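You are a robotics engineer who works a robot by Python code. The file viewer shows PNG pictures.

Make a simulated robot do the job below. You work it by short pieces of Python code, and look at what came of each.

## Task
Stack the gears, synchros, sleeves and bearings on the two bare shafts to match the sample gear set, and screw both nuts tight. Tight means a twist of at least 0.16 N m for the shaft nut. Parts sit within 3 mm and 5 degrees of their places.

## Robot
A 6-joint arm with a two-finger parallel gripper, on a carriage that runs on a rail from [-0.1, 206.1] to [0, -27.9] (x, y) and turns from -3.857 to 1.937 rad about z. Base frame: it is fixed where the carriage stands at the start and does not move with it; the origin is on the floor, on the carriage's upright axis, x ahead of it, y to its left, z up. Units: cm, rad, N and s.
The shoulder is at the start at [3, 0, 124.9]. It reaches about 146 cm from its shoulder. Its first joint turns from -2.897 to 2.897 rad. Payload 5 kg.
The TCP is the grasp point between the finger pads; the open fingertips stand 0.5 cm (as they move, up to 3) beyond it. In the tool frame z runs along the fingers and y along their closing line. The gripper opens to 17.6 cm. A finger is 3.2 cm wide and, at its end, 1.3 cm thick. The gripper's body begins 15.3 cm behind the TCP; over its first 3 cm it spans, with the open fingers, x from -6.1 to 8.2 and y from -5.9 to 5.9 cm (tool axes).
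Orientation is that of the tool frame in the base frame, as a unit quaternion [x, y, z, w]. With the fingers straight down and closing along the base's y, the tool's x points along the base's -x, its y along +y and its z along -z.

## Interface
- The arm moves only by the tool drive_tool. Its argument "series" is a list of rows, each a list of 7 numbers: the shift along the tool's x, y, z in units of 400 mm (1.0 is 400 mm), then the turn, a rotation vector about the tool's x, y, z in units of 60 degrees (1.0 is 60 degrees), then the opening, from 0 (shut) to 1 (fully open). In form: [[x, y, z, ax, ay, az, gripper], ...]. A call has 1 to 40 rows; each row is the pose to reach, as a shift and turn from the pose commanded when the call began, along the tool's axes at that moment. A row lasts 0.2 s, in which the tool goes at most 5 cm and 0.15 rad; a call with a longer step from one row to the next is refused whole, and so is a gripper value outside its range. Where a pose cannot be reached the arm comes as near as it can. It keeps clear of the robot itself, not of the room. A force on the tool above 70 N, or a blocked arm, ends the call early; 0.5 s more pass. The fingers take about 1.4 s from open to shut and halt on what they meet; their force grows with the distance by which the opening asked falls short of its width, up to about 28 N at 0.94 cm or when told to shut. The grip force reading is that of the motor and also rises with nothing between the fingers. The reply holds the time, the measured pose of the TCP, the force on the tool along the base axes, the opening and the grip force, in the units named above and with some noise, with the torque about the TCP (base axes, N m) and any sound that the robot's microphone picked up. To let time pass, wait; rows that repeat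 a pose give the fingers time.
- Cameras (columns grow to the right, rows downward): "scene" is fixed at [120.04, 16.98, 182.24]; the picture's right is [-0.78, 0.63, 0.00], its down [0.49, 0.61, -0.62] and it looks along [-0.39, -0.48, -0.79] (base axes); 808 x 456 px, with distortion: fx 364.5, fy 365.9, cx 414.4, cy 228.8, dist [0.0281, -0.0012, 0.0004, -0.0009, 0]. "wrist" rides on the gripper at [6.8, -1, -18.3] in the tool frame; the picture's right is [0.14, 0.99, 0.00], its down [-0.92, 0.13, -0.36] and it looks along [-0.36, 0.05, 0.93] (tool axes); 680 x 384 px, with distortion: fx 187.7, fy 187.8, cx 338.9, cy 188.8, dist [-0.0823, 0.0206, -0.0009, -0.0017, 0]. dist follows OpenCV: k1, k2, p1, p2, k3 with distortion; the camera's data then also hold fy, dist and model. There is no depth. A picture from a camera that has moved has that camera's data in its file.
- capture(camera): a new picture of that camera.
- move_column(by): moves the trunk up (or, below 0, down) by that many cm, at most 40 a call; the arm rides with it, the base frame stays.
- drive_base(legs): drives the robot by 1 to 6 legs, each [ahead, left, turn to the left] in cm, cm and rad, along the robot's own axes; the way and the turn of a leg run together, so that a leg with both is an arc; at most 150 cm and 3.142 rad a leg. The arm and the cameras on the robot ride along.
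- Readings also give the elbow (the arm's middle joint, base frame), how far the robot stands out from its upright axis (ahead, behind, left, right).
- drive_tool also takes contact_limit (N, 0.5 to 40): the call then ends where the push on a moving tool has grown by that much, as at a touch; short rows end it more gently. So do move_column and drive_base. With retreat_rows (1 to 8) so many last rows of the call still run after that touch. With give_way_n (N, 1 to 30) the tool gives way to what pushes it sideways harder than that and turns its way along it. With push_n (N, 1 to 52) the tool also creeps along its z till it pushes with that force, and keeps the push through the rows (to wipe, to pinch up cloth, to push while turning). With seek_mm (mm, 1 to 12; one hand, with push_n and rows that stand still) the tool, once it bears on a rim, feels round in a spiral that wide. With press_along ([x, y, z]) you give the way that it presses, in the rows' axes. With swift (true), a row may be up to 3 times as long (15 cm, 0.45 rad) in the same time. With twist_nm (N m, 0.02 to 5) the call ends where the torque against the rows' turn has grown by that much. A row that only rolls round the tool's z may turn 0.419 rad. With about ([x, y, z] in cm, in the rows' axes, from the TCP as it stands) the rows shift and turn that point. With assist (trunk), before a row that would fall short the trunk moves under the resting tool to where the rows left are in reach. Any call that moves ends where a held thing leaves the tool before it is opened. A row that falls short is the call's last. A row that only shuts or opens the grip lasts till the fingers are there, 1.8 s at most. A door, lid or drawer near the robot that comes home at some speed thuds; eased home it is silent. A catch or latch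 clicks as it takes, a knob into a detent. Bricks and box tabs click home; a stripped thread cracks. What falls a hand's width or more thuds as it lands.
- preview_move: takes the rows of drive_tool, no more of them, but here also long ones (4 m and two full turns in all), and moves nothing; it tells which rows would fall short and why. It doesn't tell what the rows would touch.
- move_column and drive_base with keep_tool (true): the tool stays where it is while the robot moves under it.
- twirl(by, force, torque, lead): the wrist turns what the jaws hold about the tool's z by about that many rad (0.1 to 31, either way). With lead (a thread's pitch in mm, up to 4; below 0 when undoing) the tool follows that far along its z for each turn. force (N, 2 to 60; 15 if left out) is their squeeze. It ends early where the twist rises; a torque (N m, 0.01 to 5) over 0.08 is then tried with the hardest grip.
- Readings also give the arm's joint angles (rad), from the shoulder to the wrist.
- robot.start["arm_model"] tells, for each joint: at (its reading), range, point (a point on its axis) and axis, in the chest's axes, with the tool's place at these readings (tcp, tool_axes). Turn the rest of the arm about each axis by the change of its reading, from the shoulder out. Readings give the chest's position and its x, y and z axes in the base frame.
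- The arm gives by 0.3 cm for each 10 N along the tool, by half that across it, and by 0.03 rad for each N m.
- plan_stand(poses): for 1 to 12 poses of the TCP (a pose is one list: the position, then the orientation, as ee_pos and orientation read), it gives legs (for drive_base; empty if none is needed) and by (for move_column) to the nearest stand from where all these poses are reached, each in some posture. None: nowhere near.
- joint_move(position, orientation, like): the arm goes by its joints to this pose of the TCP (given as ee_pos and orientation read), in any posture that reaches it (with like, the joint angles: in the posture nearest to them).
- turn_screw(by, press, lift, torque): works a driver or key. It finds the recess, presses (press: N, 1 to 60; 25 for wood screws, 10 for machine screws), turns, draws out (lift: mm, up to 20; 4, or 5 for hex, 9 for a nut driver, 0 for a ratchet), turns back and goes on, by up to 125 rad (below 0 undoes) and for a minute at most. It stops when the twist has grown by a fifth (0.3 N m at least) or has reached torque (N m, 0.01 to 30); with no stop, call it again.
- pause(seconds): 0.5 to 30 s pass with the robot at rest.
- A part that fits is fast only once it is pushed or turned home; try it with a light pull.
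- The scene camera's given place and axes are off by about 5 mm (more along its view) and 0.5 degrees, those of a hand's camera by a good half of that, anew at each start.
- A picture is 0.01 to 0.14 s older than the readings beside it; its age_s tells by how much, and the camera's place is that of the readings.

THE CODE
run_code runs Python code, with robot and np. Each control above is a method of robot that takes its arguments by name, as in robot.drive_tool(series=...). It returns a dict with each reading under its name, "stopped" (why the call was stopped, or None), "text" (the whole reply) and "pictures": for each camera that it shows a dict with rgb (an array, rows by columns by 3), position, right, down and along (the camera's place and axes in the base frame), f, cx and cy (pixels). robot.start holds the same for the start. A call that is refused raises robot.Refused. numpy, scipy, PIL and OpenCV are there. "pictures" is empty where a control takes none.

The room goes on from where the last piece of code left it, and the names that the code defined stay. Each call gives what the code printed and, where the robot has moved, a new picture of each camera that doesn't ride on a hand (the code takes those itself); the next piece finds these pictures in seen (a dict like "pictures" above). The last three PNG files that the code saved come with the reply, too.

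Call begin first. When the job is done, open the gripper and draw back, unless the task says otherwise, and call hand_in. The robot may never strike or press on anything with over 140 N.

Request:
begin()

```text
The code runs in /workdir/runs/start0.
clock: 0.0
ee_pos: [31.82, -58.81, 126.05]
orientation: [0.0, 1.0, 0.0, 0.0]
wrist_force: [0.2, -0.1, 0.1]
torque: [0.01, 0.02, -0.01]
gripper_width: 17.6
grip_force: 0.0
joint angles: [1.115, 0.335, 0.0, 1.901, 0.0, 0.906, -1.115]
elbow: [14.4, -23.09, 184.83]
trunk travel left (down, up): [-21.6, 13.4]
robot x, y, heading: [-0.04, 0.01, 0.0]
stands out: [38.3, 24.7, 229.1, 70.8]
chest position: [0.14, -0.0, 125.05]
chest axes: [[1.0, 0.0, 0.0], [0.0, 1.0, 0.0], [0.0, 0.0, 1.0]]
at 0 s; pictures: scene
```

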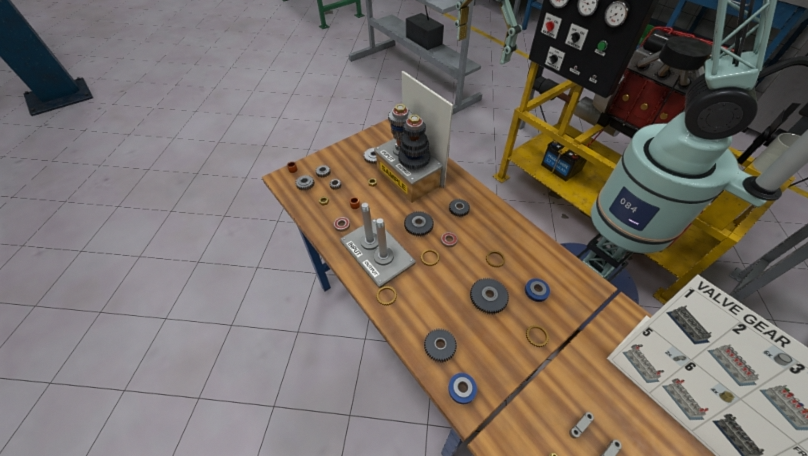

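```python
import json, cv2
from PIL import Image
s=robot.start
for k,v in s.items():
    if k=='pictures':
        for c,p in v.items():
            print(c,{kk:(vv if kk!='rgb' else vv.shape) for kk,vv in p.items()})
    else: print(k,v)
im=s['pictures']['scene']['rgb']
Image.fromarray(im[50:420,240:620]).resize((1520,1480),Image.LANCZOS).save('a.png')
print([m for m in dir(robot) if not m.startswith('_')])
```

```text
stopped None
text clock: 0.0
ee_pos: [31.82, -58.81, 126.05]
orientation: [0.0, 1.0, 0.0, 0.0]
wrist_force: [0.2, -0.1, 0.1]
torque: [0.01, 0.02, -0.01]
gripper_width: 17.6
grip_force: 0.0
joint angles: [1.115, 0.335, 0.0, 1.901, 0.0, 0.906, -1.115]
elbow: [14.4, -23.09, 184.83]
trunk travel left (down, up): [-21.6, 13.4]
robot x, y, heading: [-0.04, 0.01, 0.0]
stands out: [38.3, 24.7, 229.1, 70.8]
chest position: [0.14, -0.0, 125.05]
chest axes: [[1.0, 0.0, 0.0], [0.0, 1.0, 0.0], [0.0, 0.0, 1.0]]
clock 0.0
ee_pos [31.82, -58.81, 126.05]
orientation [0.0, 1.0, 0.0, 0.0]
wrist_force [0.2, -0.1, 0.1]
torque [0.01, 0.02, -0.01]
gripper_width 17.6
grip_force 0.0
joint angles [1.115, 0.335, 0.0, 1.901, 0.0, 0.906, -1.115]
elbow [14.4, -23.09, 184.83]
trunk travel left (down, up) [-21.6, 13.4]
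robot x, y, heading [-0.04, 0.01, 0.0]
stands out [38.3, 24.7, 229.1, 70.8]
chest position [0.14, -0.0, 125.05]
chest axes [[1.0, 0.0, 0.0], [0.0, 1.0, 0.0], [0.0, 0.0, 1.0]]
scene {'position': array([120.04,  16.98, 182.24]), 'right': array([-0.7799,  0.6259,  0.    ]), 'down': array([ 0.4915,  0.6124, -0.6192]), 'along': array([-0.3875, -0.4829, -0.7852]), 'f': 364.5, 'cx': 414.4, 'cy': 228.8, 'fy': 365.9, 'dist': array([ 0.0281, -0.0012,  0.0004, -0.0009,  0.    ]), 'model': 'radial', 'age_s': 0.078, 'rgb': (456, 808, 3)}
wrist {'position': array([ 24.96, -59.67, 144.24]), 'right': array([-1.390e-01,  9.903e-01,  1.000e-04]), 'down': array([0.9227, 0.1295, 0.3629]), 'along': array([ 0.3595,  0.0504, -0.9318]), 'f': 187.7, 'cx': 338.9, 'cy': 188.8, 'fy': 187.8, 'dist': array([-0.0823,  0.0206, -0.0009, -0.0017,  0.    ]), 'model': 'radial', 'age_s': 0.098, 'rgb': (384, 680, 3)}
arm_model {'at': [1.11492, 0.3358, 0.0, 1.90014, -0.00017, 0.90548, -1.11492], 'range': [[-2.86234, 2.86234], [-1.46608, 2.05949], [0.0, 0.0], [0.03491, 2.56563], [-2.86234, 2.86234], [-2.00713, 2.00713], [-3.00197, 3.00197]], 'point': [[3.0, 0.0, -17.8], [3.0, 0.0, 0.0], [5.83, -5.77, 18.4], [14.3, -23.04, 59.85], [20.73, -36.17, 54.1], [31.81, -58.76, 34.35], [31.81, -58.76, 27.35]], 'axis': [[0.0, 0.0, -1.0], [0.8979, 0.4402, 0.0], [0.0, 0.0, 0.0], [0.8979, 0.4402, 0.0], [0.3463, -0.7064, -0.6173], [0.8978, 0.4403, -0.0002], [-0.0002, -0.0001, -1.0]], 'slides': [False, False, False, False, False, False, False], 'tcp': [31.81, -58.77, 1.05], 'tool_axes': [[-1.0, -0.0001, 0.0002], [-0.0001, 1.0, -0.0001], [-0.0002, -0.0001, -1.0]]}
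['Refused', 'start']
at 0 s; pictures: a.png
```

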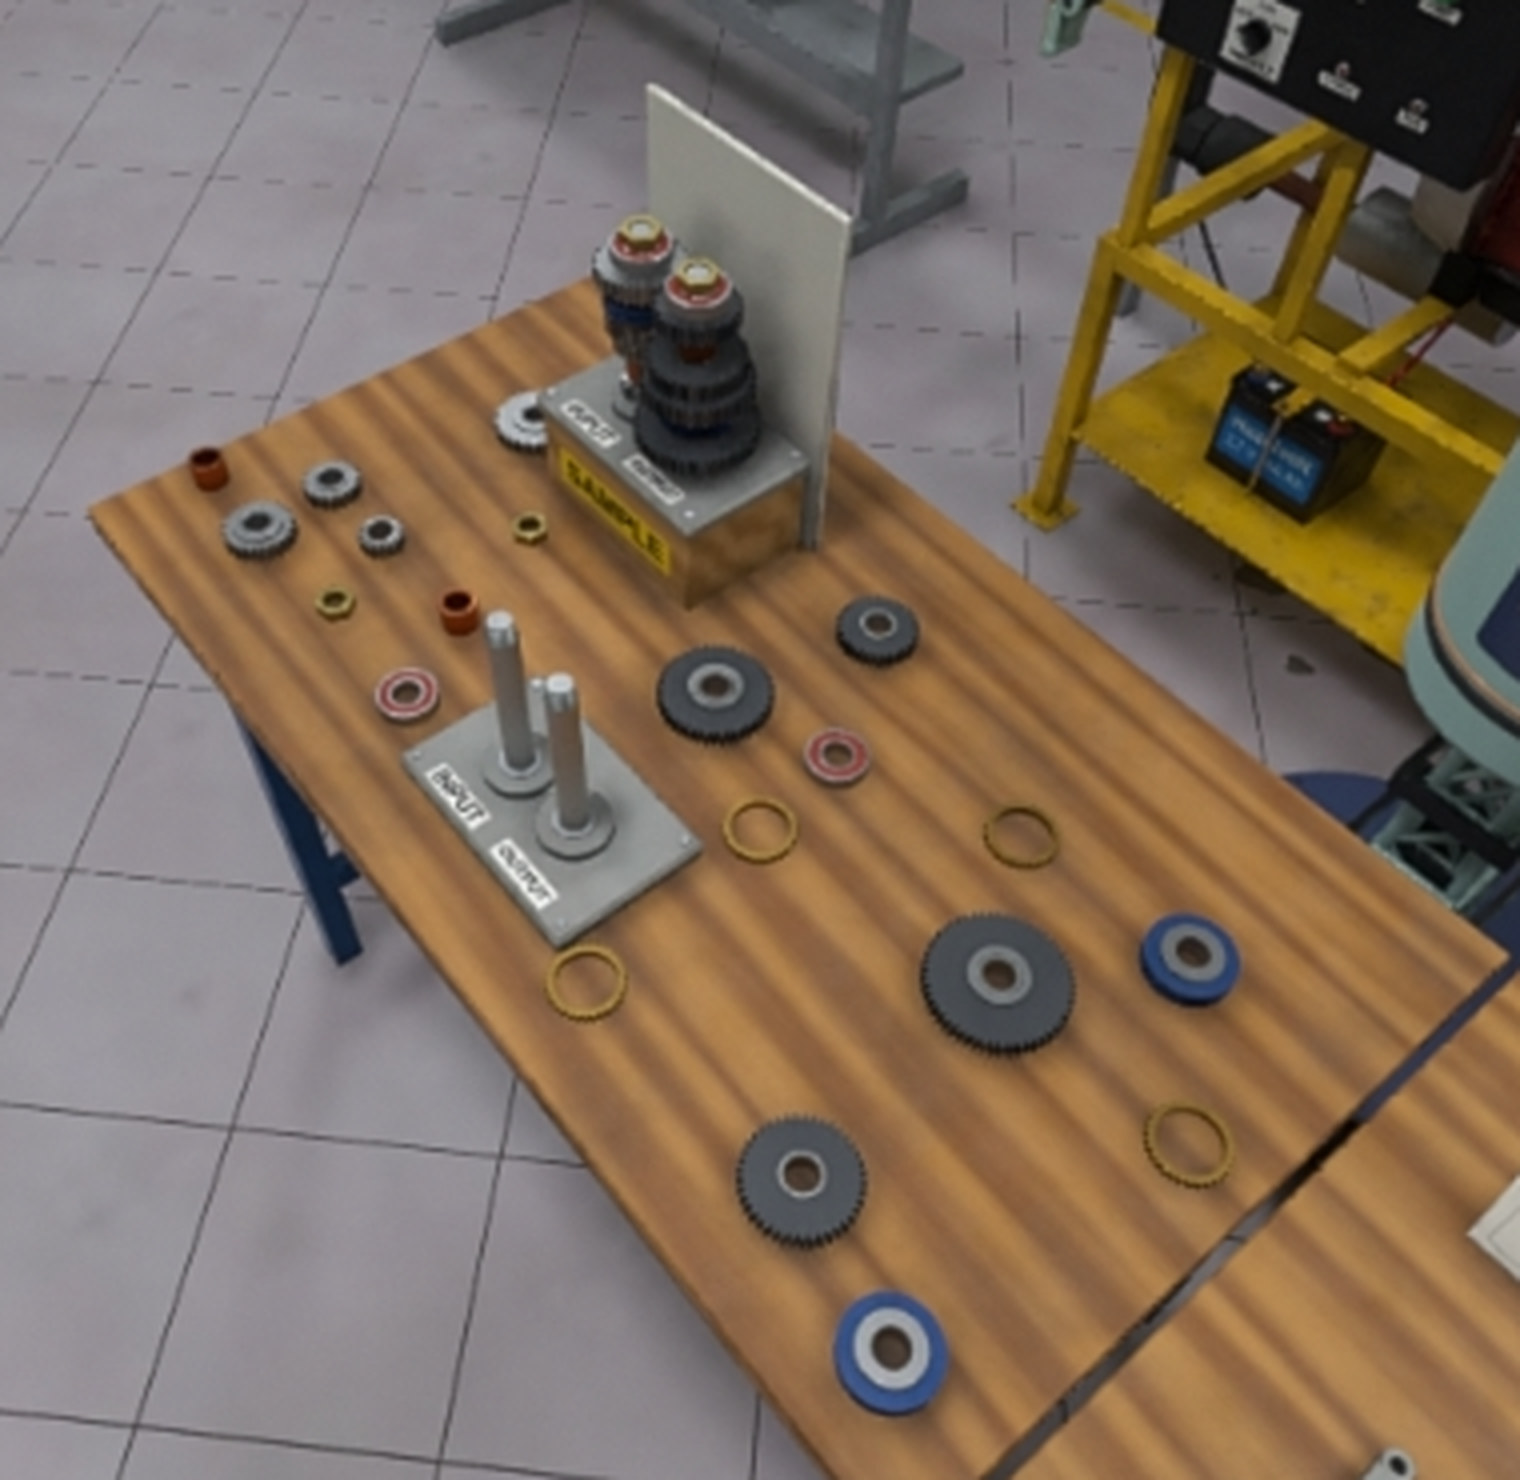

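```python
from scipy.spatial.transform import Rotation as Rot
import time
def Kmat(p): return np.array([[p['f'],0,p['cx']],[0,p['fy'],p['cy']],[0,0,1.]])
def Rcam(p): return np.array([p['right'],p['down'],p['along']]).T
def ray(p,u,v):
    n=cv2.undistortPointsIter(np.array([[[u,v]]],float),Kmat(p),np.array(p['dist']),None,None,(3,50,1e-9))[0,0]
    d=Rcam(p)@np.array([n[0],n[1],1]); return d/np.linalg.norm(d)
def hit(p,u,v,z):
    d=ray(p,u,v); o=np.array(p['position']); return o+d*(z-o[2])/d[2]
def proj(p,X):
    X=np.atleast_2d(np.array(X,float)); c=(X-p['position'])@Rcam(p)
    return cv2.projectPoints(c,np.zeros(3),np.zeros(3),Kmat(p),np.array(p['dist']))[0][:,0]
def tri(obs):
    A=np.zeros((3,3));b=np.zeros(3)
    for p,u,v in obs:
        d=ray(p,u,v);M=np.eye(3)-np.outer(d,d);A+=M;b+=M@p['position']
    X=np.linalg.solve(A,b)
    return X,[np.round(proj(p,X)[0]-[u,v],1) for p,u,v in obs]
def show(p,name='a.png',box=None,sc=2,grid=False,gam=1.0):
    im=p['rgb'] if isinstance(p,dict) else p
    if box is None: box=(0,0,im.shape[1],im.shape[0])
    x0,y0,x1,y1=[int(b) for b in box]
    x0=max(x0,0);y0=max(y0,0);x1=min(x1,im.shape[1]);y1=min(y1,im.shape[0])
    c=im[y0:y1,x0:x1]
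    if gam!=1: c=(255*(c/255.)**gam).astype(np.uint8)
    c=cv2.resize(c,None,fx=sc,fy=sc,interpolation=cv2.INTER_CUBIC)
    if grid:
        g=grid if grid is not True else 20
        for x in range((x0//g+1)*g,x1,g):
            X=int((x-x0+.5)*sc);cv2.line(c,(X,0),(X,8),(255,255,0),1);cv2.putText(c,str(x),(X-12,20),0,.4,(255,255,0),1)
        for y in range((y0//g+1)*g,y1,g):
            Y=int((y-y0+.5)*sc);cv2.line(c,(0,Y),(8,Y),(255,255,0),1);cv2.putText(c,str(y),(10,Y+4),0,.4,(255,255,0),1)
    Image.fromarray(c).save(name); return c
S0=s['pictures']['scene'];W0=s['pictures']['wrist']
show(W0,'a.png',sc=2,grid=50)
for z in (75,80,85,90):
    print(z,[np.round(hit(S0,*uv,z)[:2],1) for uv in [(369,243),(383,257),(262,178),(617,290),(411,201),(462,390),(292,168)]])
```

```text
75 [array([ 84.1, -54.2]), array([ 83.7, -46.1]), array([  99.9, -109.8]), array([31.1, 12.6]), array([ 59.4, -60.8]), array([92.3,  3.4]), array([  87.3, -107.7])]
80 [array([ 85.8, -50.9]), array([ 85.4, -43.1]), array([ 100.8, -103.9]), array([35.3, 12.8]), array([ 62.2, -57.2]), array([93.6,  4.1]), array([  88.9, -101.8])]
85 [array([ 87.4, -47.6]), array([ 87.1, -40.2]), array([101.8, -98. ]), array([39.4, 13. ]), array([ 65. , -53.5]), array([94.8,  4.7]), array([ 90.4, -96. ])]
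90 [array([ 89.1, -44.2]), array([ 88.8, -37.2]), array([102.7, -92.1]), array([43.6, 13.2]), array([ 67.9, -49.9]), array([96.1,  5.3]), array([ 91.9, -90.2])]
at 0 s; pictures: a.png
```

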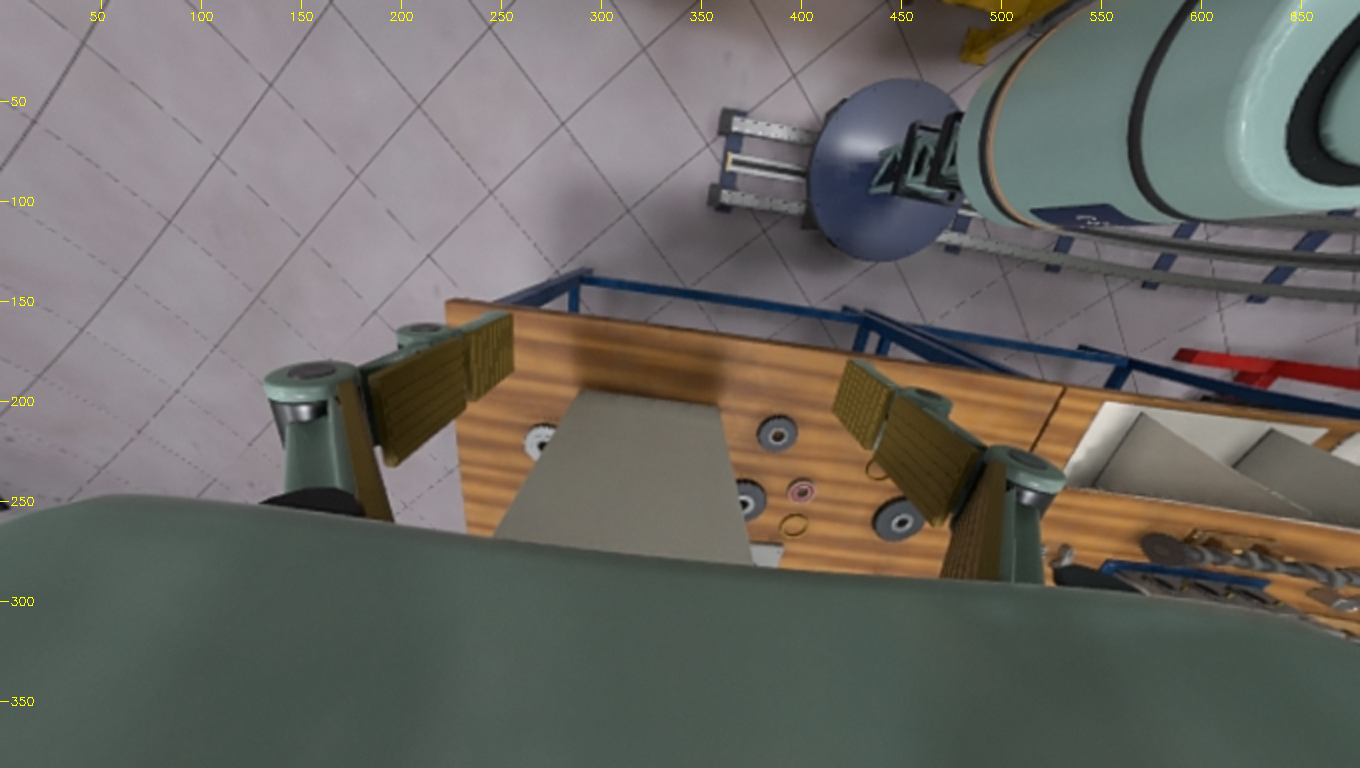

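```python
print(tri([(W0,388.5,217.5),(S0,459,205.5)]))
print(tri([(W0,400.5,245.5),(S0,449,238)]))
print(tri([(W0,396.5,262),(S0,429.6,257)]))
print(tri([(W0,449.5,261),(S0,489,293)]))
print('board bottom',tri([(W0,359,202.5),(S0,444,187)]))
for z in (110,115,120,125):
    print(z,hit(S0,402.5,71,z),hit(S0,452,104,z))
```

```text
(array([ 54.96900223, -38.6971696 ,  88.31176509]), [array([-1.4,  0.7]), array([1.5, 0.3])])
(array([ 66.59021491, -30.89362097,  87.4927366 ]), [array([-1.2,  0.6]), array([1.5, 0.3])])
(array([ 75.69550093, -29.69917624,  86.30509711]), [array([-1.3,  0.7]), array([1.8, 0.5])])
(array([71.23283758, -8.95487825, 87.98382575]), [array([-0.7,  0.3]), array([1. , 0.1])])
board bottom (array([ 51.72929887, -49.63986692,  86.49879821]), [array([-1.9,  1.1]), array([1.9, 0.5])])
110 [ 40.31005789 -89.55564378 110.        ] [ 40.21638233 -61.81090568 110.        ]
115 [ 45.82846474 -82.18191428 115.        ] [ 45.74127281 -56.35749305 115.        ]
120 [ 51.34687158 -74.80818478 120.        ] [ 51.26616329 -50.90408042 120.        ]
125 [ 56.86527843 -67.43445528 125.        ] [ 56.79105377 -45.45066779 125.        ]
at 0 s; pictures: none, as the robot has not moved
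```

```python
ST={'r':s,'g':1.0}
def upd(r):
    ST['r']=r; return r
def pos(): return np.array(ST['r']['ee_pos'],float)
def ori(): return Rot.from_quat(ST['r']['orientation'])
RD=Rot.from_quat([0,1,0,0])
def Rz(deg): return Rot.from_euler('z',deg,degrees=True)
def down(yaw=0): return Rz(yaw)*RD
def brief(r):
    print('t',r['clock'],'p',r['ee_pos'],'F',r['wrist_force'],'T',r['torque'],'w',r['gripper_width'],'gf',r['grip_force'],'stop',r['stopped'], r.get('sound',''))
def rows_to(p,R=None,g=None,step=4.0,rstep=0.12,p0=None,R0=None):
    p0=pos() if p0 is None else p0;R0=ori() if R0 is None else R0
    if R is None: R=R0
    if g is None: g=ST['g']
    d=R0.inv().apply(np.array(p,float)-p0); rv=(R0.inv()*R).as_rotvec()
    n=int(max(1,np.ceil(np.linalg.norm(d)/step),np.ceil(np.linalg.norm(rv)/rstep)))
    return [list(map(float,np.r_[d*k/n/40,rv*k/n/(np.pi/3),g])) for k in range(1,n+1)]
def move(p,R=None,g=None,step=4.0,rstep=0.12,quiet=False,**kw):
    if R is None: R=ori()
    if g is not None: ST['g']=g
    for it in range(8):
        rows=rows_to(p,R,None,step,rstep)
        r=upd(robot.drive_tool(series=rows[:40],**kw))
        if r['stopped'] or len(rows)<=40: break
    if not quiet or r['stopped']: brief(r)
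    return r
def cap(c='wrist'):
    r=robot.capture(camera=c); p=r['pictures'][c]
    if 'ee_pos' in r: upd(r)
    p['ee']=pos();p['R']=ori(); return p
r=move([31.8,-58.8,138],down())
print(r['text'])
r=upd(robot.drive_base(legs=[[0,-27.9,0]]));print(r['text'])
r=robot.capture(camera='wrist');print(r.keys());print(r['text'])
```

```text
t 1.8 p [31.59, -58.86, 137.96] F [1.5, 0.1, 0.1] T [0.02, -0.03, -0.01] w 17.6 gf 0.2 stop None 
clock: 1.8
ee_pos: [31.59, -58.86, 137.96]
orientation: [0.0, 1.0, 0.0, 0.0]
wrist_force: [1.5, 0.1, 0.1]
torque: [0.02, -0.03, -0.01]
gripper_width: 17.6
grip_force: 0.2
joint angles: [1.119, 0.255, 0.0, 1.744, 0.0, 1.143, -1.119]
elbow: [12.04, -18.54, 186.98]
joints allow a turn about the tool's z of: [4.014, -1.745]
trunk travel left (down, up): [-21.6, 13.4]
robot x, y, heading: [-0.04, 0.01, 0.0]
stands out: [37.8, 24.7, 229.1, 70.8]
chest position: [0.14, -0.01, 125.05]
chest axes: [[1.0, 0.0, 0.0], [0.0, 1.0, 0.0001], [0.0, -0.0001, 1.0]]
clock: 3.9
ee_pos: [31.5, -86.18, 137.92]
orientation: [0.0, 1.0, 0.001, 0.0]
wrist_force: [-0.5, -1.0, 0.4]
torque: [0.04, -0.03, 0.01]
gripper_width: 17.55
grip_force: 0.1
joint angles: [1.119, 0.255, 0.0, 1.744, 0.0, 1.143, -1.119]
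elbow: [11.95, -46.03, 186.77]
trunk travel left (down, up): [-21.6, 13.4]
robot x, y, heading: [-0.02, -27.51, -0.002]
stands out: [37.8, 24.7, 256.5, 70.8]
chest position: [0.03, -27.33, 124.94]
chest axes: [[1.0, 0.0, 0.0], [0.0, 1.0, 0.0002], [0.0, -0.0002, 1.0]]
dict_keys(['stopped', 'text', 'taken', 'pictures'])
taken
at 4 s; pictures: scene
```

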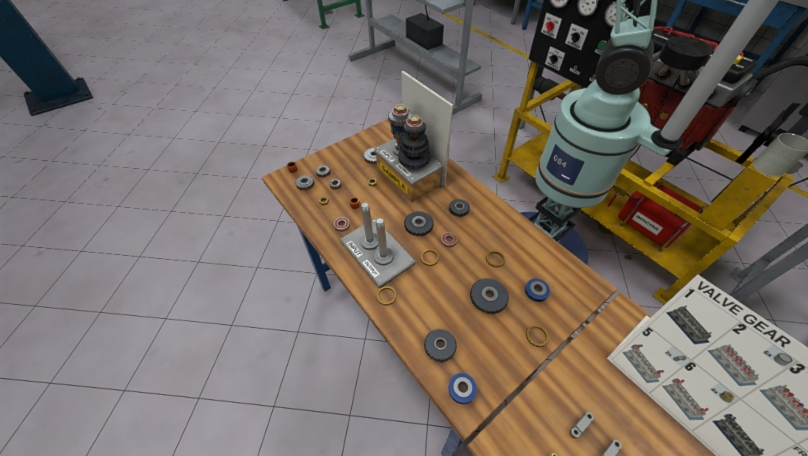

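```python
r=move([78,-75,135],down())
r=move([82,-78,122],down())
A1=cap();show(A1,'a.png',sc=2,grid=50)
print(r['text'])
for i in range(4):
    r=upd(robot.pause(seconds=0.5));print(r['ee_pos'],r['orientation'],r['wrist_force'])
print(A1['position'],A1['along'])
```

```text
t 7.5 p [77.9, -74.88, 134.85] F [-0.4, 0.5, 0.2] T [0.01, 0.01, -0.05] w 17.6 gf 0.1 stop None 
t 9.0 p [82.0, -78.17, 122.07] F [0.3, 0.0, 0.0] T [0.02, -0.01, 0.0] w 17.6 gf 0.1 stop None 
clock: 9.0
ee_pos: [82.0, -78.17, 122.07]
orientation: [0.0, 1.0, 0.001, -0.001]
wrist_force: [0.3, 0.0, 0.0]
torque: [0.02, -0.01, 0.0]
gripper_width: 17.6
grip_force: 0.1
joint angles: [0.571, 0.771, 0.0, 1.173, 0.0, 1.199, -0.571]
elbow: [43.72, -54.05, 168.03]
joints allow a turn about the tool's z of: [3.491, -2.443]
trunk travel left (down, up): [-21.6, 13.4]
robot x, y, heading: [-0.03, -27.68, 0.003]
stands out: [88.7, 24.7, 256.6, 62.7]
chest position: [-0.03, -27.55, 125.04]
chest axes: [[1.0, 0.0, 0.0], [0.0, 1.0, 0.0], [0.0, 0.0, 1.0]]
[81.99, -78.17, 122.06] [0.0, 1.0, 0.0, 0.0] [0.3, -0.4, -0.4]
[81.99, -78.17, 122.07] [0.0, 1.0, 0.0, 0.0] [-0.3, -0.1, -0.2]
[81.99, -78.17, 122.06] [0.0, 1.0, 0.0, 0.0] [-0.4, -0.1, 0.3]
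[81.99, -78.17, 122.06] [0.0, 1.0, 0.0, 0.0] [0.6, -0.7, -0.2]
[ 75.25 -79.   140.25] [ 0.357   0.0527 -0.9326]
at 11 s; pictures: scene, a.png
```

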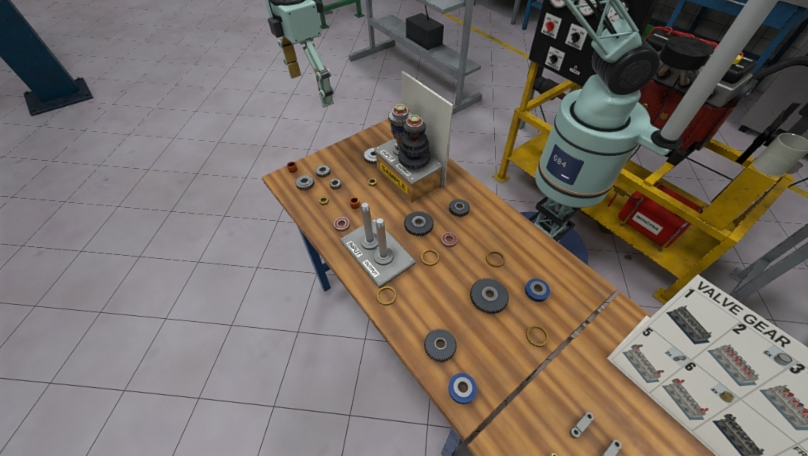

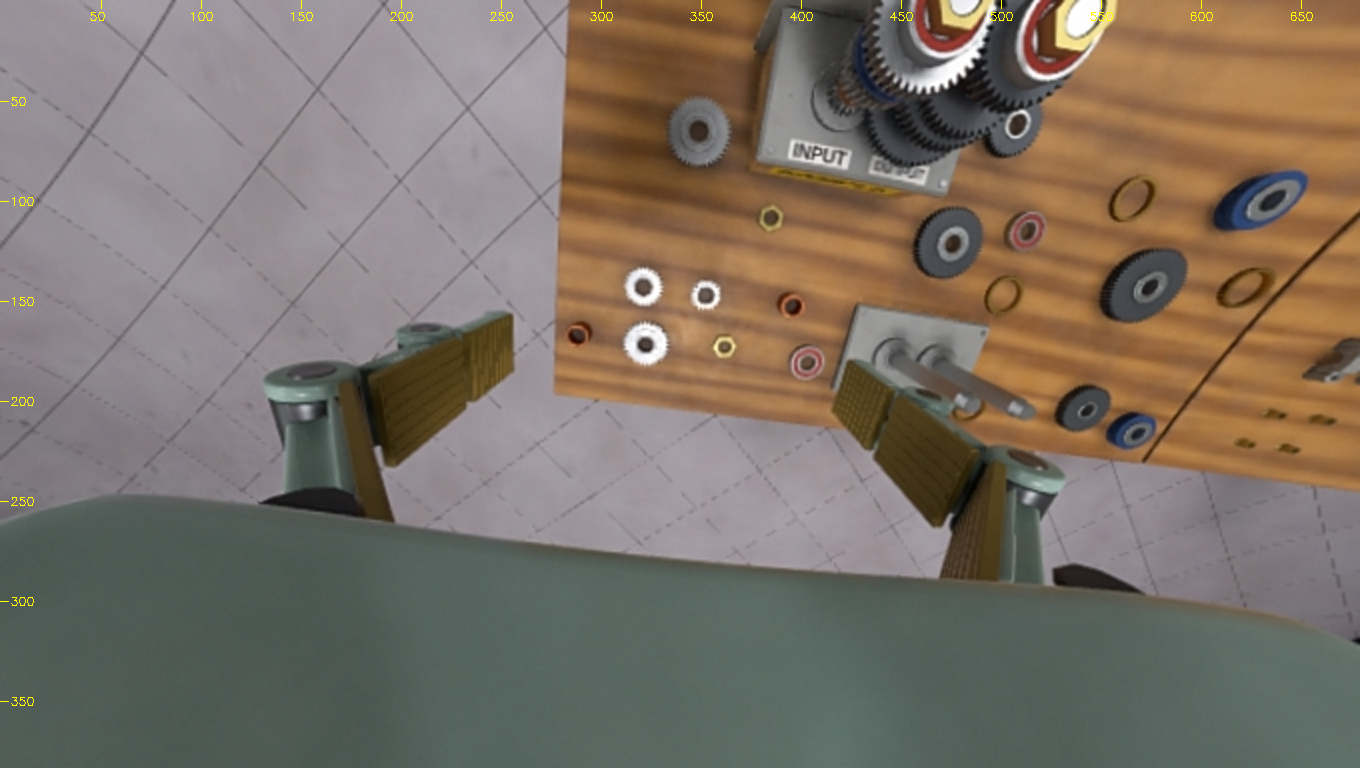

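```python
print(tri([(A1,482,0),(S0,400.3,107.5)]))
print(tri([(A1,540,9),(S0,414.5,118)]))
print('plate corner',tri([(A1,473.5,96.5),(S0,413,183.3)]))
print('plate corner',tri([(A1,378,80),(S0,375,149)]))
print('shaft in',tri([(A1,481,201),(S0,364.8,204.6)]))
print('shaft out',tri([(A1,513,205),(S0,380,220)]))
def Ry(deg): return Rot.from_euler('y',deg,degrees=True)
def Rx(deg): return Rot.from_euler('x',deg,degrees=True)
def prev(p,R):
    r=robot.preview_move(series=rows_to(p,R,step=10,rstep=.3)); return r['text']
for t in (45,60,75,90):
    R=Ry(t)*RD
    print(t,R.apply([0,0,1]).round(2),prev([72,-63,108],R))
```

```text
(array([ 60.3114663 , -64.88238923, 115.12708889]), [array([ 2.5, -3.8]), array([-0.7,  0.7])])
(array([ 60.09419512, -57.97358349, 114.97052014]), [array([ 3.4, -3.8]), array([-0.7,  0.7])])
plate corner (array([ 66.42913293, -50.49742999,  97.12008212]), [array([-0.2,  0.2]), array([ 0.1, -0.1])])
plate corner (array([ 66.80917464, -71.94717603,  97.66594796]), [array([ 0.3, -0.6]), array([-0.4,  0.1])])
shaft in (array([ 87.37358239, -46.06811923, 105.06802525]), [array([-0.4,  0.4]), array([ 0.4, -0.1])])
shaft out (array([ 87.30122579, -38.4293522 , 105.4564329 ]), [array([-1. ,  0.9]), array([ 1. , -0.3])])
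45 [-0.71  0.   -0.71] every row is in reach
60 [-0.87  0.   -0.5 ] every row is in reach
75 [-0.97  0.   -0.26] would fall short: row 4, 5 (row 4: joint 5 at its end (1 is at the shoulder); short by 2.2 cm and 0.14 rad; no clear posture reaches the last pose from here; it does with the tool turned by [0.0, -0.262, 0.0] rad about the base axes; with assist the robot looks for a place from which the rows are in reach)
90 [-1.  0. -0.] would fall short: row 4, 5, 6 (row 4: joint 5 at its end (1 is at the shoulder); short by 2.7 cm and 0.209 rad; no clear posture reaches the last pose from here; it does with the tool turned by [0.0, -0.524, 0.0] rad about the base axes; with assist the robot looks for a place from which the rows are in reach)
at 11 s; pictures: scene
```

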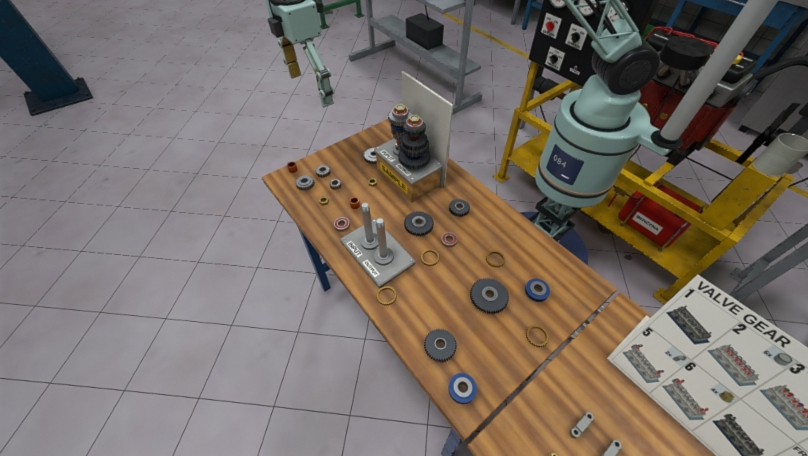

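```python
move([80,-64,128],down(-90))
r=move([80,-64,128],down(-179))
print(r['text'])
R=Ry(58)*down(-179.9)
print(prev([71,-61.5,111],R))
```

```text
t 14.4 p [80.1, -63.9, 128.13] F [0.2, 0.0, 0.2] T [-0.01, 0.04, 0.01] w 17.6 gf 0.1 stop None 
t 18.1 p [79.97, -63.83, 127.75] F [-0.3, 0.7, 0.6] T [0.03, 0.01, -0.02] w 17.6 gf 0.0 stop None 
clock: 18.1
ee_pos: [79.97, -63.83, 127.75]
orientation: [1.0, 0.009, 0.0, 0.0]
wrist_force: [-0.3, 0.7, 0.6]
torque: [0.03, 0.01, -0.02]
gripper_width: 17.6
grip_force: 0.0
joint angles: [0.443, 0.599, 0.0, 1.389, 0.0, 1.154, 2.681]
elbow: [39.43, -44.7, 176.04]
joints allow a turn about the tool's z of: [0.175, -5.585]
trunk travel left (down, up): [-21.6, 13.4]
robot x, y, heading: [-0.03, -27.68, 0.003]
stands out: [88.9, 24.7, 256.6, 48.5]
chest position: [-0.02, -27.56, 125.03]
chest axes: [[1.0, 0.0, -0.0001], [0.0, 1.0, 0.0], [0.0001, 0.0, 1.0]]
every row is in reach
at 18 s; pictures: scene
```

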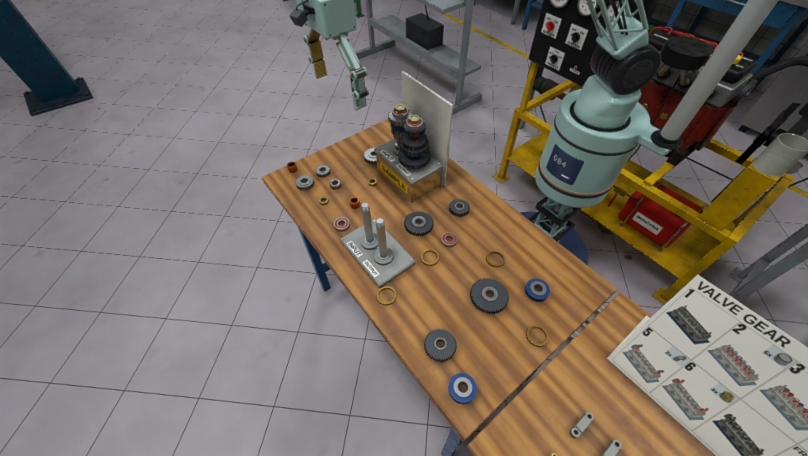

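```python
R=Ry(58)*down(-179)
move([73,-61.5,120],R)
move([70,-61.5,109.5],R,contact_limit=8)
B1=cap()
def showr(p,name='a.png',box=None,sc=2,gam=1.0):
    c=show(p,name,box,sc,False,gam); Image.fromarray(c[::-1,::-1]).save(name)
showr(B1,'a.png',sc=2)
print(proj(B1,[[60,-65,97],[60,-65,116],[60,-57.5,97],[60,-57.5,116]]))
```

```text
t 20.2 p [73.85, -62.03, 120.94] F [0.6, -0.3, -0.7] T [0.0, 0.06, -0.01] w 17.6 gf 0.0 stop None 
t 25.6 p [69.92, -61.16, 109.6] F [-1.2, -0.3, 0.1] T [-0.03, -0.05, -0.03] w 17.6 gf 0.2 stop None 
[[365.80916536 129.05634601]
 [352.93022229 243.73005764]
 [322.14374096 121.84526523]
 [303.53591419 237.45323877]]
at 26 s; pictures: scene, a.png
```

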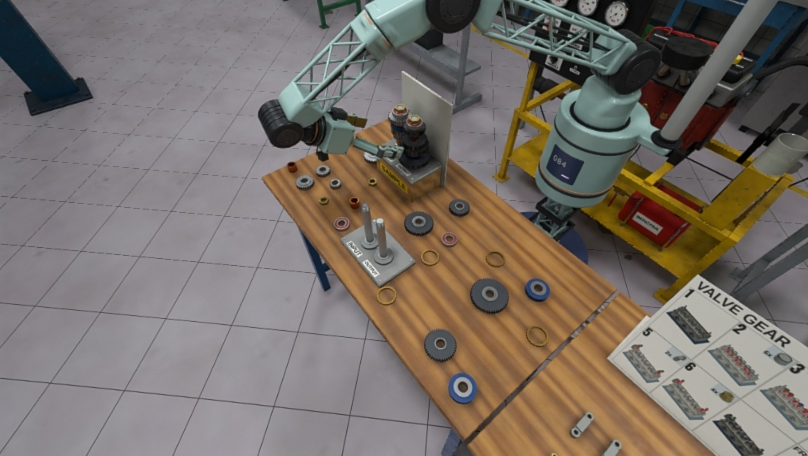

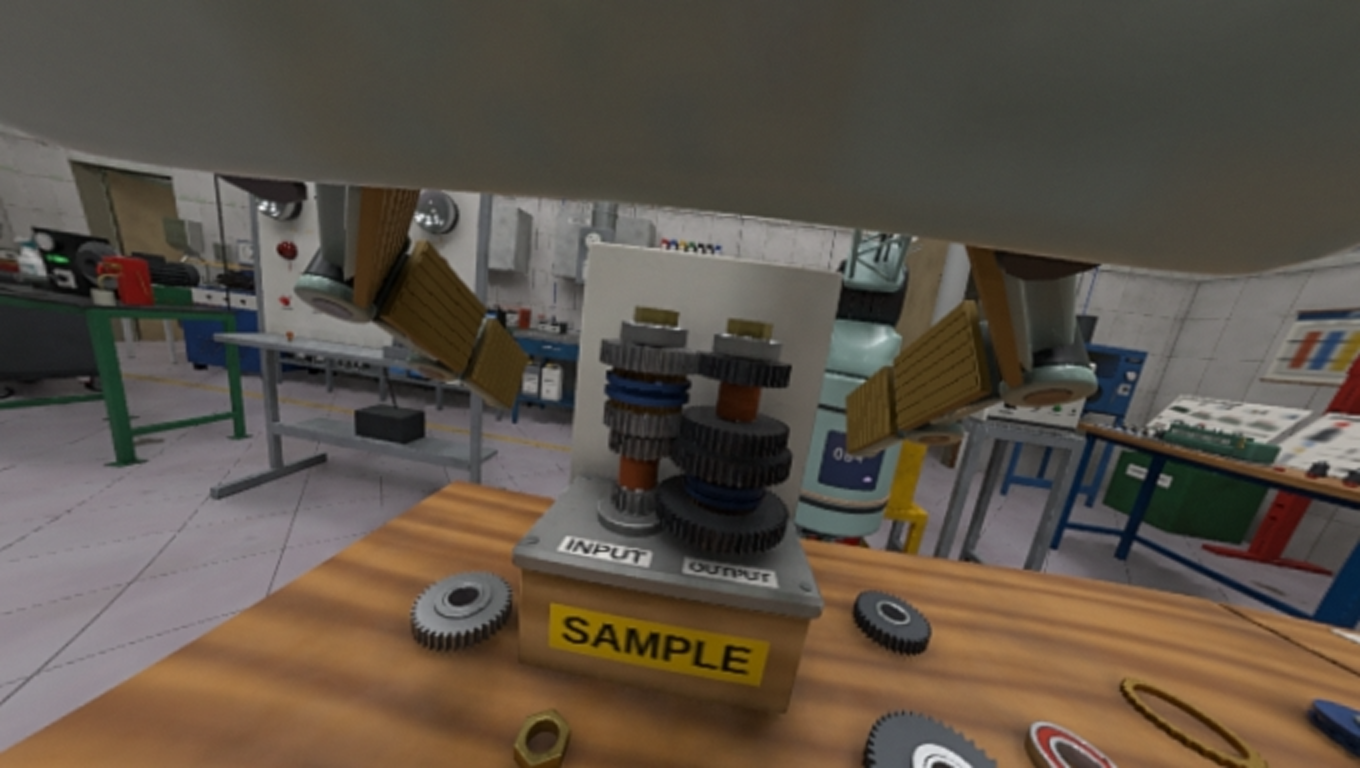

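```python
def capn(n=6,c='wrist'):
    upd(robot.pause(seconds=0.5))
    ps=[cap(c) for i in range(n)]
    p=dict(ps[-1]);p['rgb']=np.clip(np.mean([q['rgb'].astype(float) for q in ps],0)+.5,0,255).astype(np.uint8)
    p['allpos']=[q['position'] for q in ps]
    return p
B1=capn(8);print(B1['allpos'],B1['ee'],B1['R'].as_quat())
showr(B1,'a.png',box=(270,95,400,240),sc=9,gam=0.65)
```

```text
[array([ 88.98, -60.03, 113.32]), array([ 88.98, -60.03, 113.32]), array([ 88.98, -60.03, 113.32]), array([ 88.98, -60.03, 113.32]), array([ 88.98, -60.03, 113.32]), array([ 88.98, -60.03, 113.32]), array([ 88.98, -60.03, 113.32]), array([ 88.98, -60.03, 113.32])] [ 69.93 -61.18 109.59] [ 0.87327469  0.00800252 -0.48715323 -0.00300094]
at 26 s; pictures: scene, a.png
```

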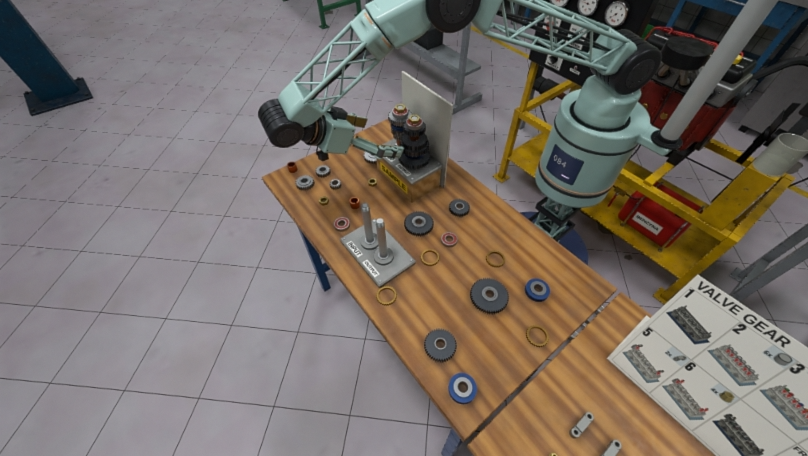

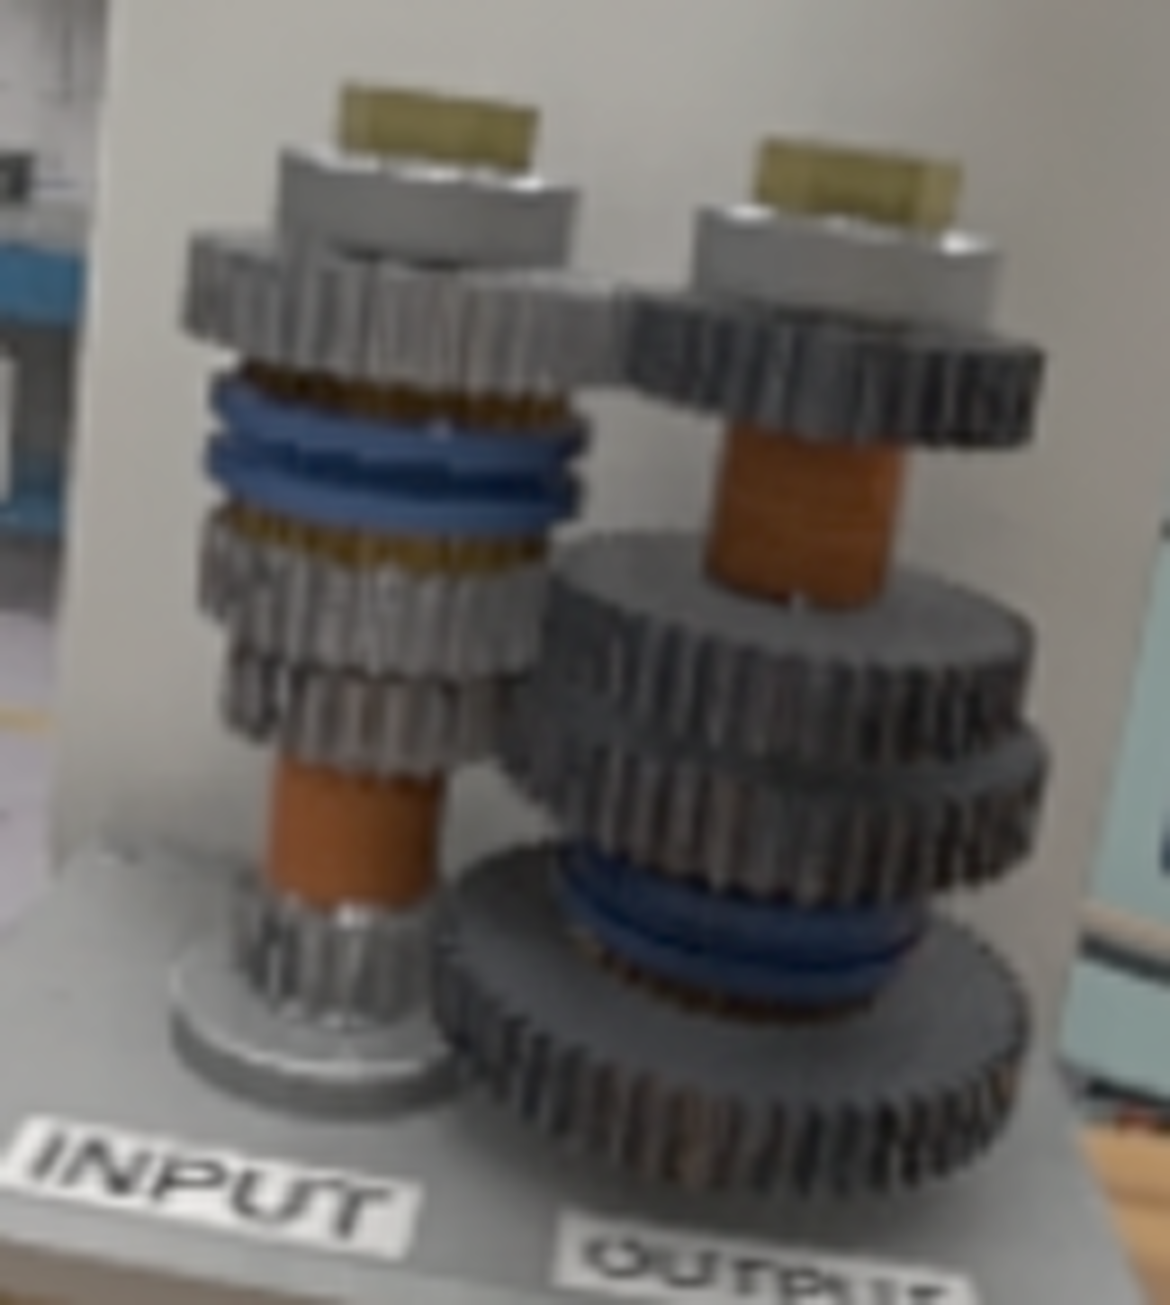

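```python
move([66,-60.7,108.5],R,contact_limit=6)
B2=capn(8)
move([71,-60.7,108.5],R,contact_limit=6)
move([70,-60.7,101.5],R,contact_limit=6)
B3=capn(8)
def ortho(p,x=60.2,y0=-71,y1=-50,z0=95,z1=118,ppc=55,gam=.65,name='a.png'):
    ys=np.arange(y0,y1,1/ppc);zs=np.arange(z1,z0,-1/ppc)
    Y,Z=np.meshgrid(ys,zs);P=np.c_[np.full(Y.size,x),Y.ravel(),Z.ravel()]
    uv=fproj(p,P).reshape(Y.shape+(2,)).astype(np.float32)
    c=cv2.remap(p['rgb'],uv[...,0],uv[...,1],cv2.INTER_CUBIC)
    c=(255*(c/255.)**gam).astype(np.uint8)
    for z in range(int(np.ceil(z0)),int(z1)+1):
        v=int((z1-z)*ppc);cv2.line(c,(0,v),(25,v),(255,0,0),1);cv2.putText(c,str(z),(28,v+4),0,.45,(255,0,0),1)
    for y in range(int(np.ceil(y0)),int(y1)+1):
        u=int((y-y0)*ppc);cv2.line(c,(u,0),(u,15),(255,0,0),1);cv2.putText(c,str(y),(u-14,28),0,.4,(255,0,0),1)
    Image.fromarray(c).save(name);return c
def fproj(p,X):
    c=(np.atleast_2d(X)-p['position'])@Rcam(p)
    x=c[:,0]/c[:,2];y=c[:,1]/c[:,2];k1,k2,p1,p2,k3=p['dist'];r2=x*x+y*y
    f=1+k1*r2+k2*r2*r2
    xd=x*f+2*p1*x*y+p2*(r2+2*x*x);yd=y*f+p1*(r2+2*y*y)+2*p2*x*y
    return np.c_[p['f']*xd+p['cx'],p['fy']*yd+p['cy']]
ortho(B2,name='a.png');ortho(B3,name='b.png');print(B2['position'],B3['position'])
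```

```text
t 28.2 p [66.08, -61.03, 108.43] F [-0.9, -0.5, -0.1] T [0.0, 0.07, 0.01] w 17.6 gf 0.1 stop None 
t 31.1 p [70.95, -60.62, 108.48] F [0.8, 0.4, -0.2] T [-0.01, 0.08, 0.03] w 17.6 gf 0.0 stop None 
t 34.4 p [69.85, -60.82, 101.31] F [0.1, -1.0, -0.3] T [0.0, 0.0, 0.02] w 17.6 gf 0.1 stop None 
[ 84.99 -59.67 112.42] [ 88.95 -59.64 105.35]
at 35 s; pictures: scene, a.png, b.png
```

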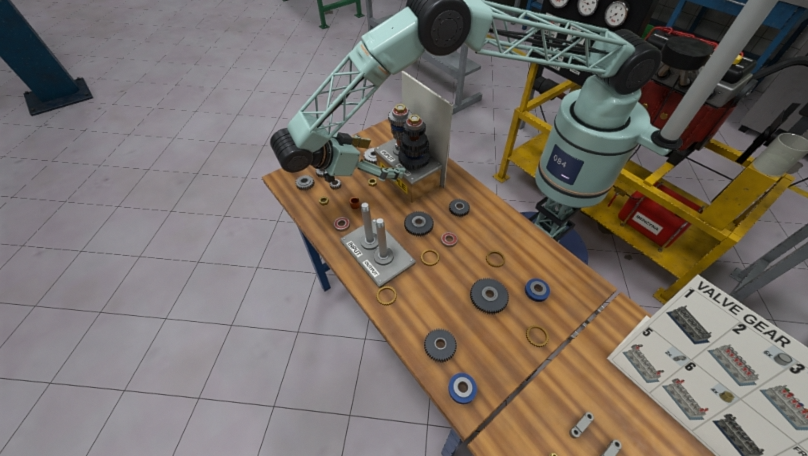

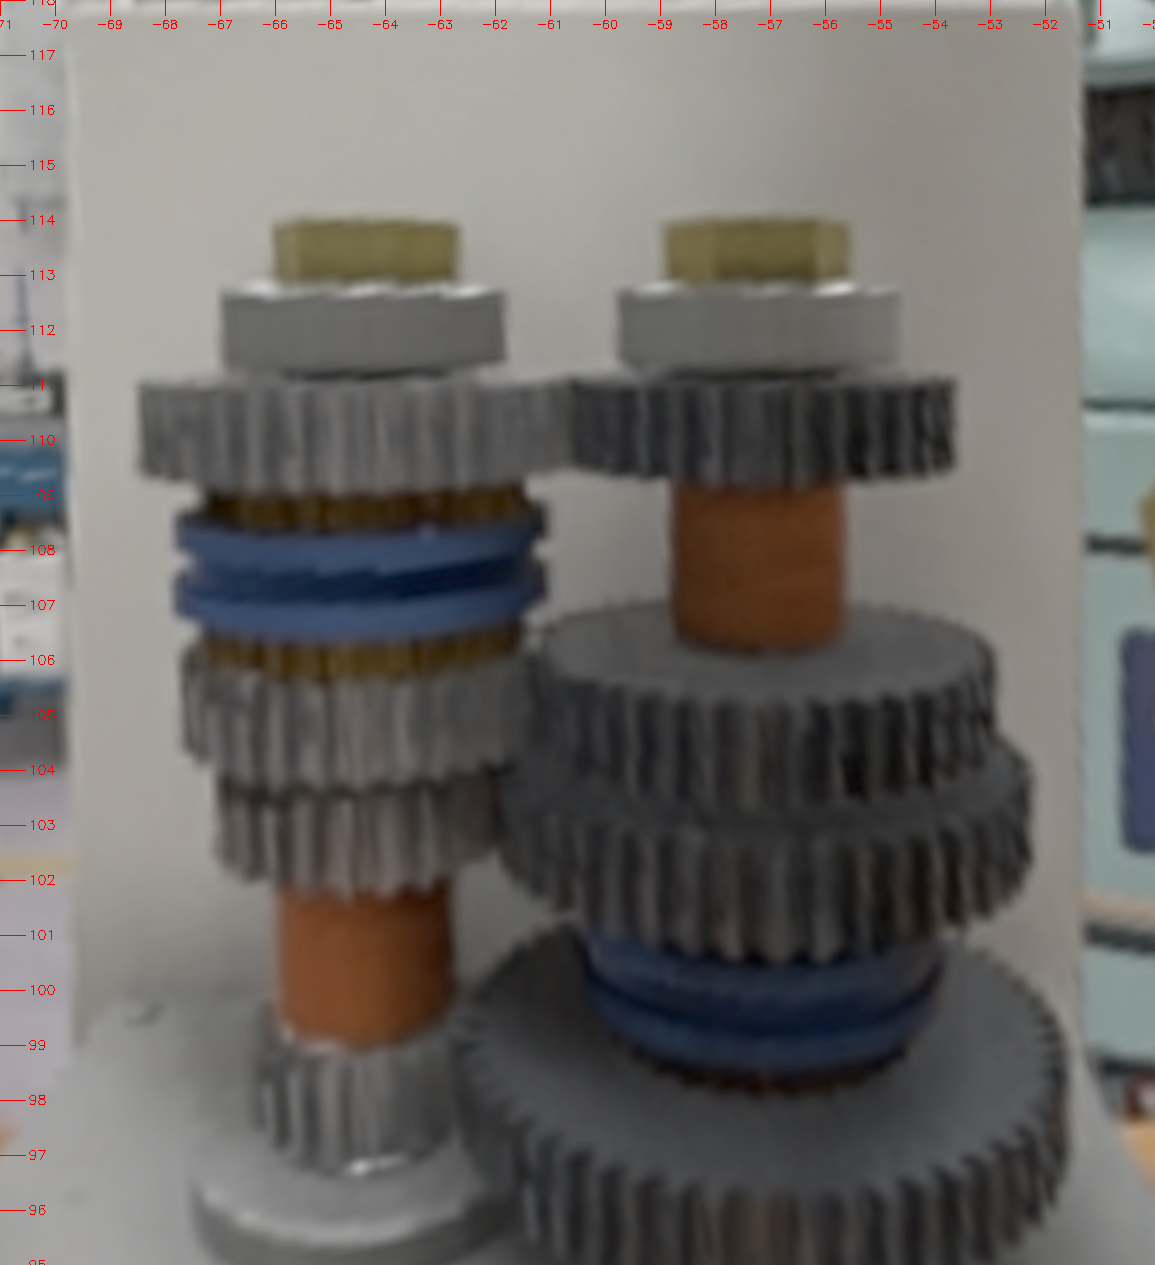

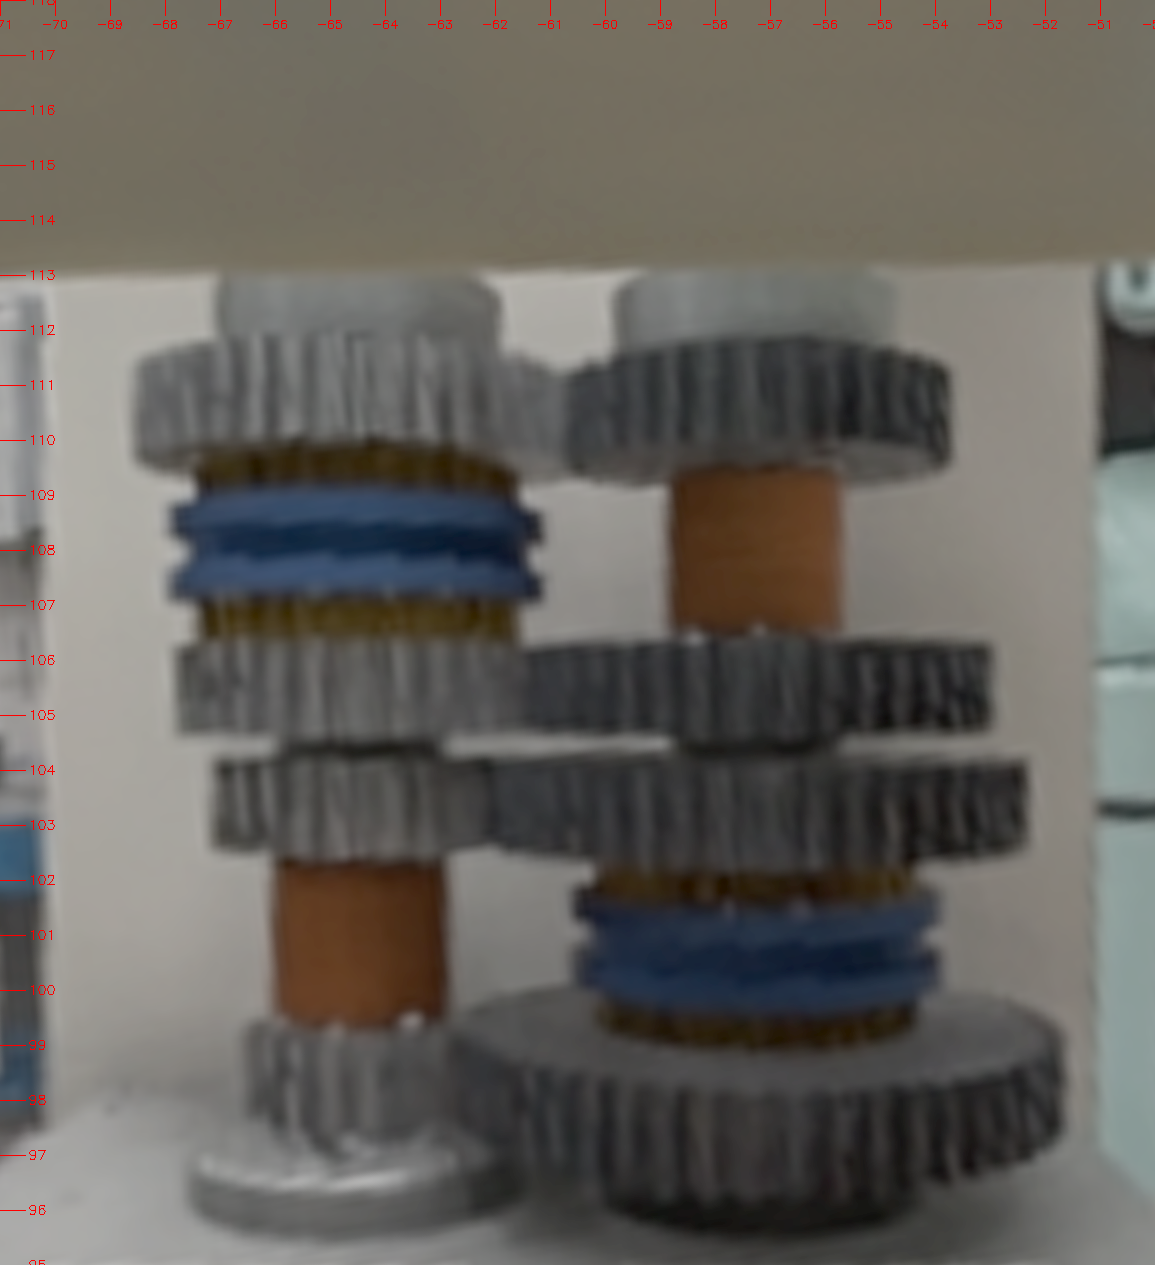

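```python
move([72,-60.7,112],R)
move([76,-61,124],R)
move([84,-55,124],down(-179))
CAL=[]
def snap(p,R,n=3):
    move(p,R,quiet=True); q=capn(n); CAL.append(q); print(len(CAL)-1,q['ee'],q['R'].as_quat().round(3)); return q
snap([84,-42,112],down(-179))
snap([87,-42,112],down(-135))
snap([87,-42,112],down(-90))
snap([87,-42,112],down(-45))
snap([87,-42,112],down(0))
def sheet(ps,name='a.png',cols=2,sc=1.2,crop=(0,0,680,290)):
    ims=[cv2.resize(p['rgb'][crop[1]:crop[3],crop[0]:crop[2]],None,fx=sc,fy=sc,interpolation=cv2.INTER_CUBIC) for p in ps]
    while len(ims)%cols: ims.append(ims[0]*0)
    Image.fromarray(np.vstack([np.hstack(ims[i:i+cols]) for i in range(0,len(ims),cols)])).save(name)
sheet(CAL)
```

```text
t 35.9 p [72.02, -60.7, 112.29] F [-0.1, -0.5, 0.4] T [0.02, -0.02, -0.04] w 17.6 gf 0.0 stop None 
t 36.5 p [72.16, -60.73, 113.05] F [0.3, 0.2, -0.5] T [-0.01, 0.01, 0.01] w 17.6 gf 0.1 stop None 
t 38.7 p [84.43, -54.83, 123.65] F [1.3, -0.2, -1.3] T [0.01, 0.19, 0.0] w 17.56 gf 0.0 stop None 
0 [ 83.62 -42.13 112.32] [ 1.     0.01   0.    -0.002]
1 [ 87.17 -41.88 112.04] [0.925 0.38  0.    0.001]
2 [ 86.98 -41.84 112.16] [0.706 0.708 0.001 0.   ]
3 [ 87.04 -42.01 111.85] [0.382 0.924 0.002 0.   ]
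4 [ 87.01 -42.01 111.96] [ 0.001  1.    -0.001 -0.002]
at 50 s; pictures: scene, a.png
```

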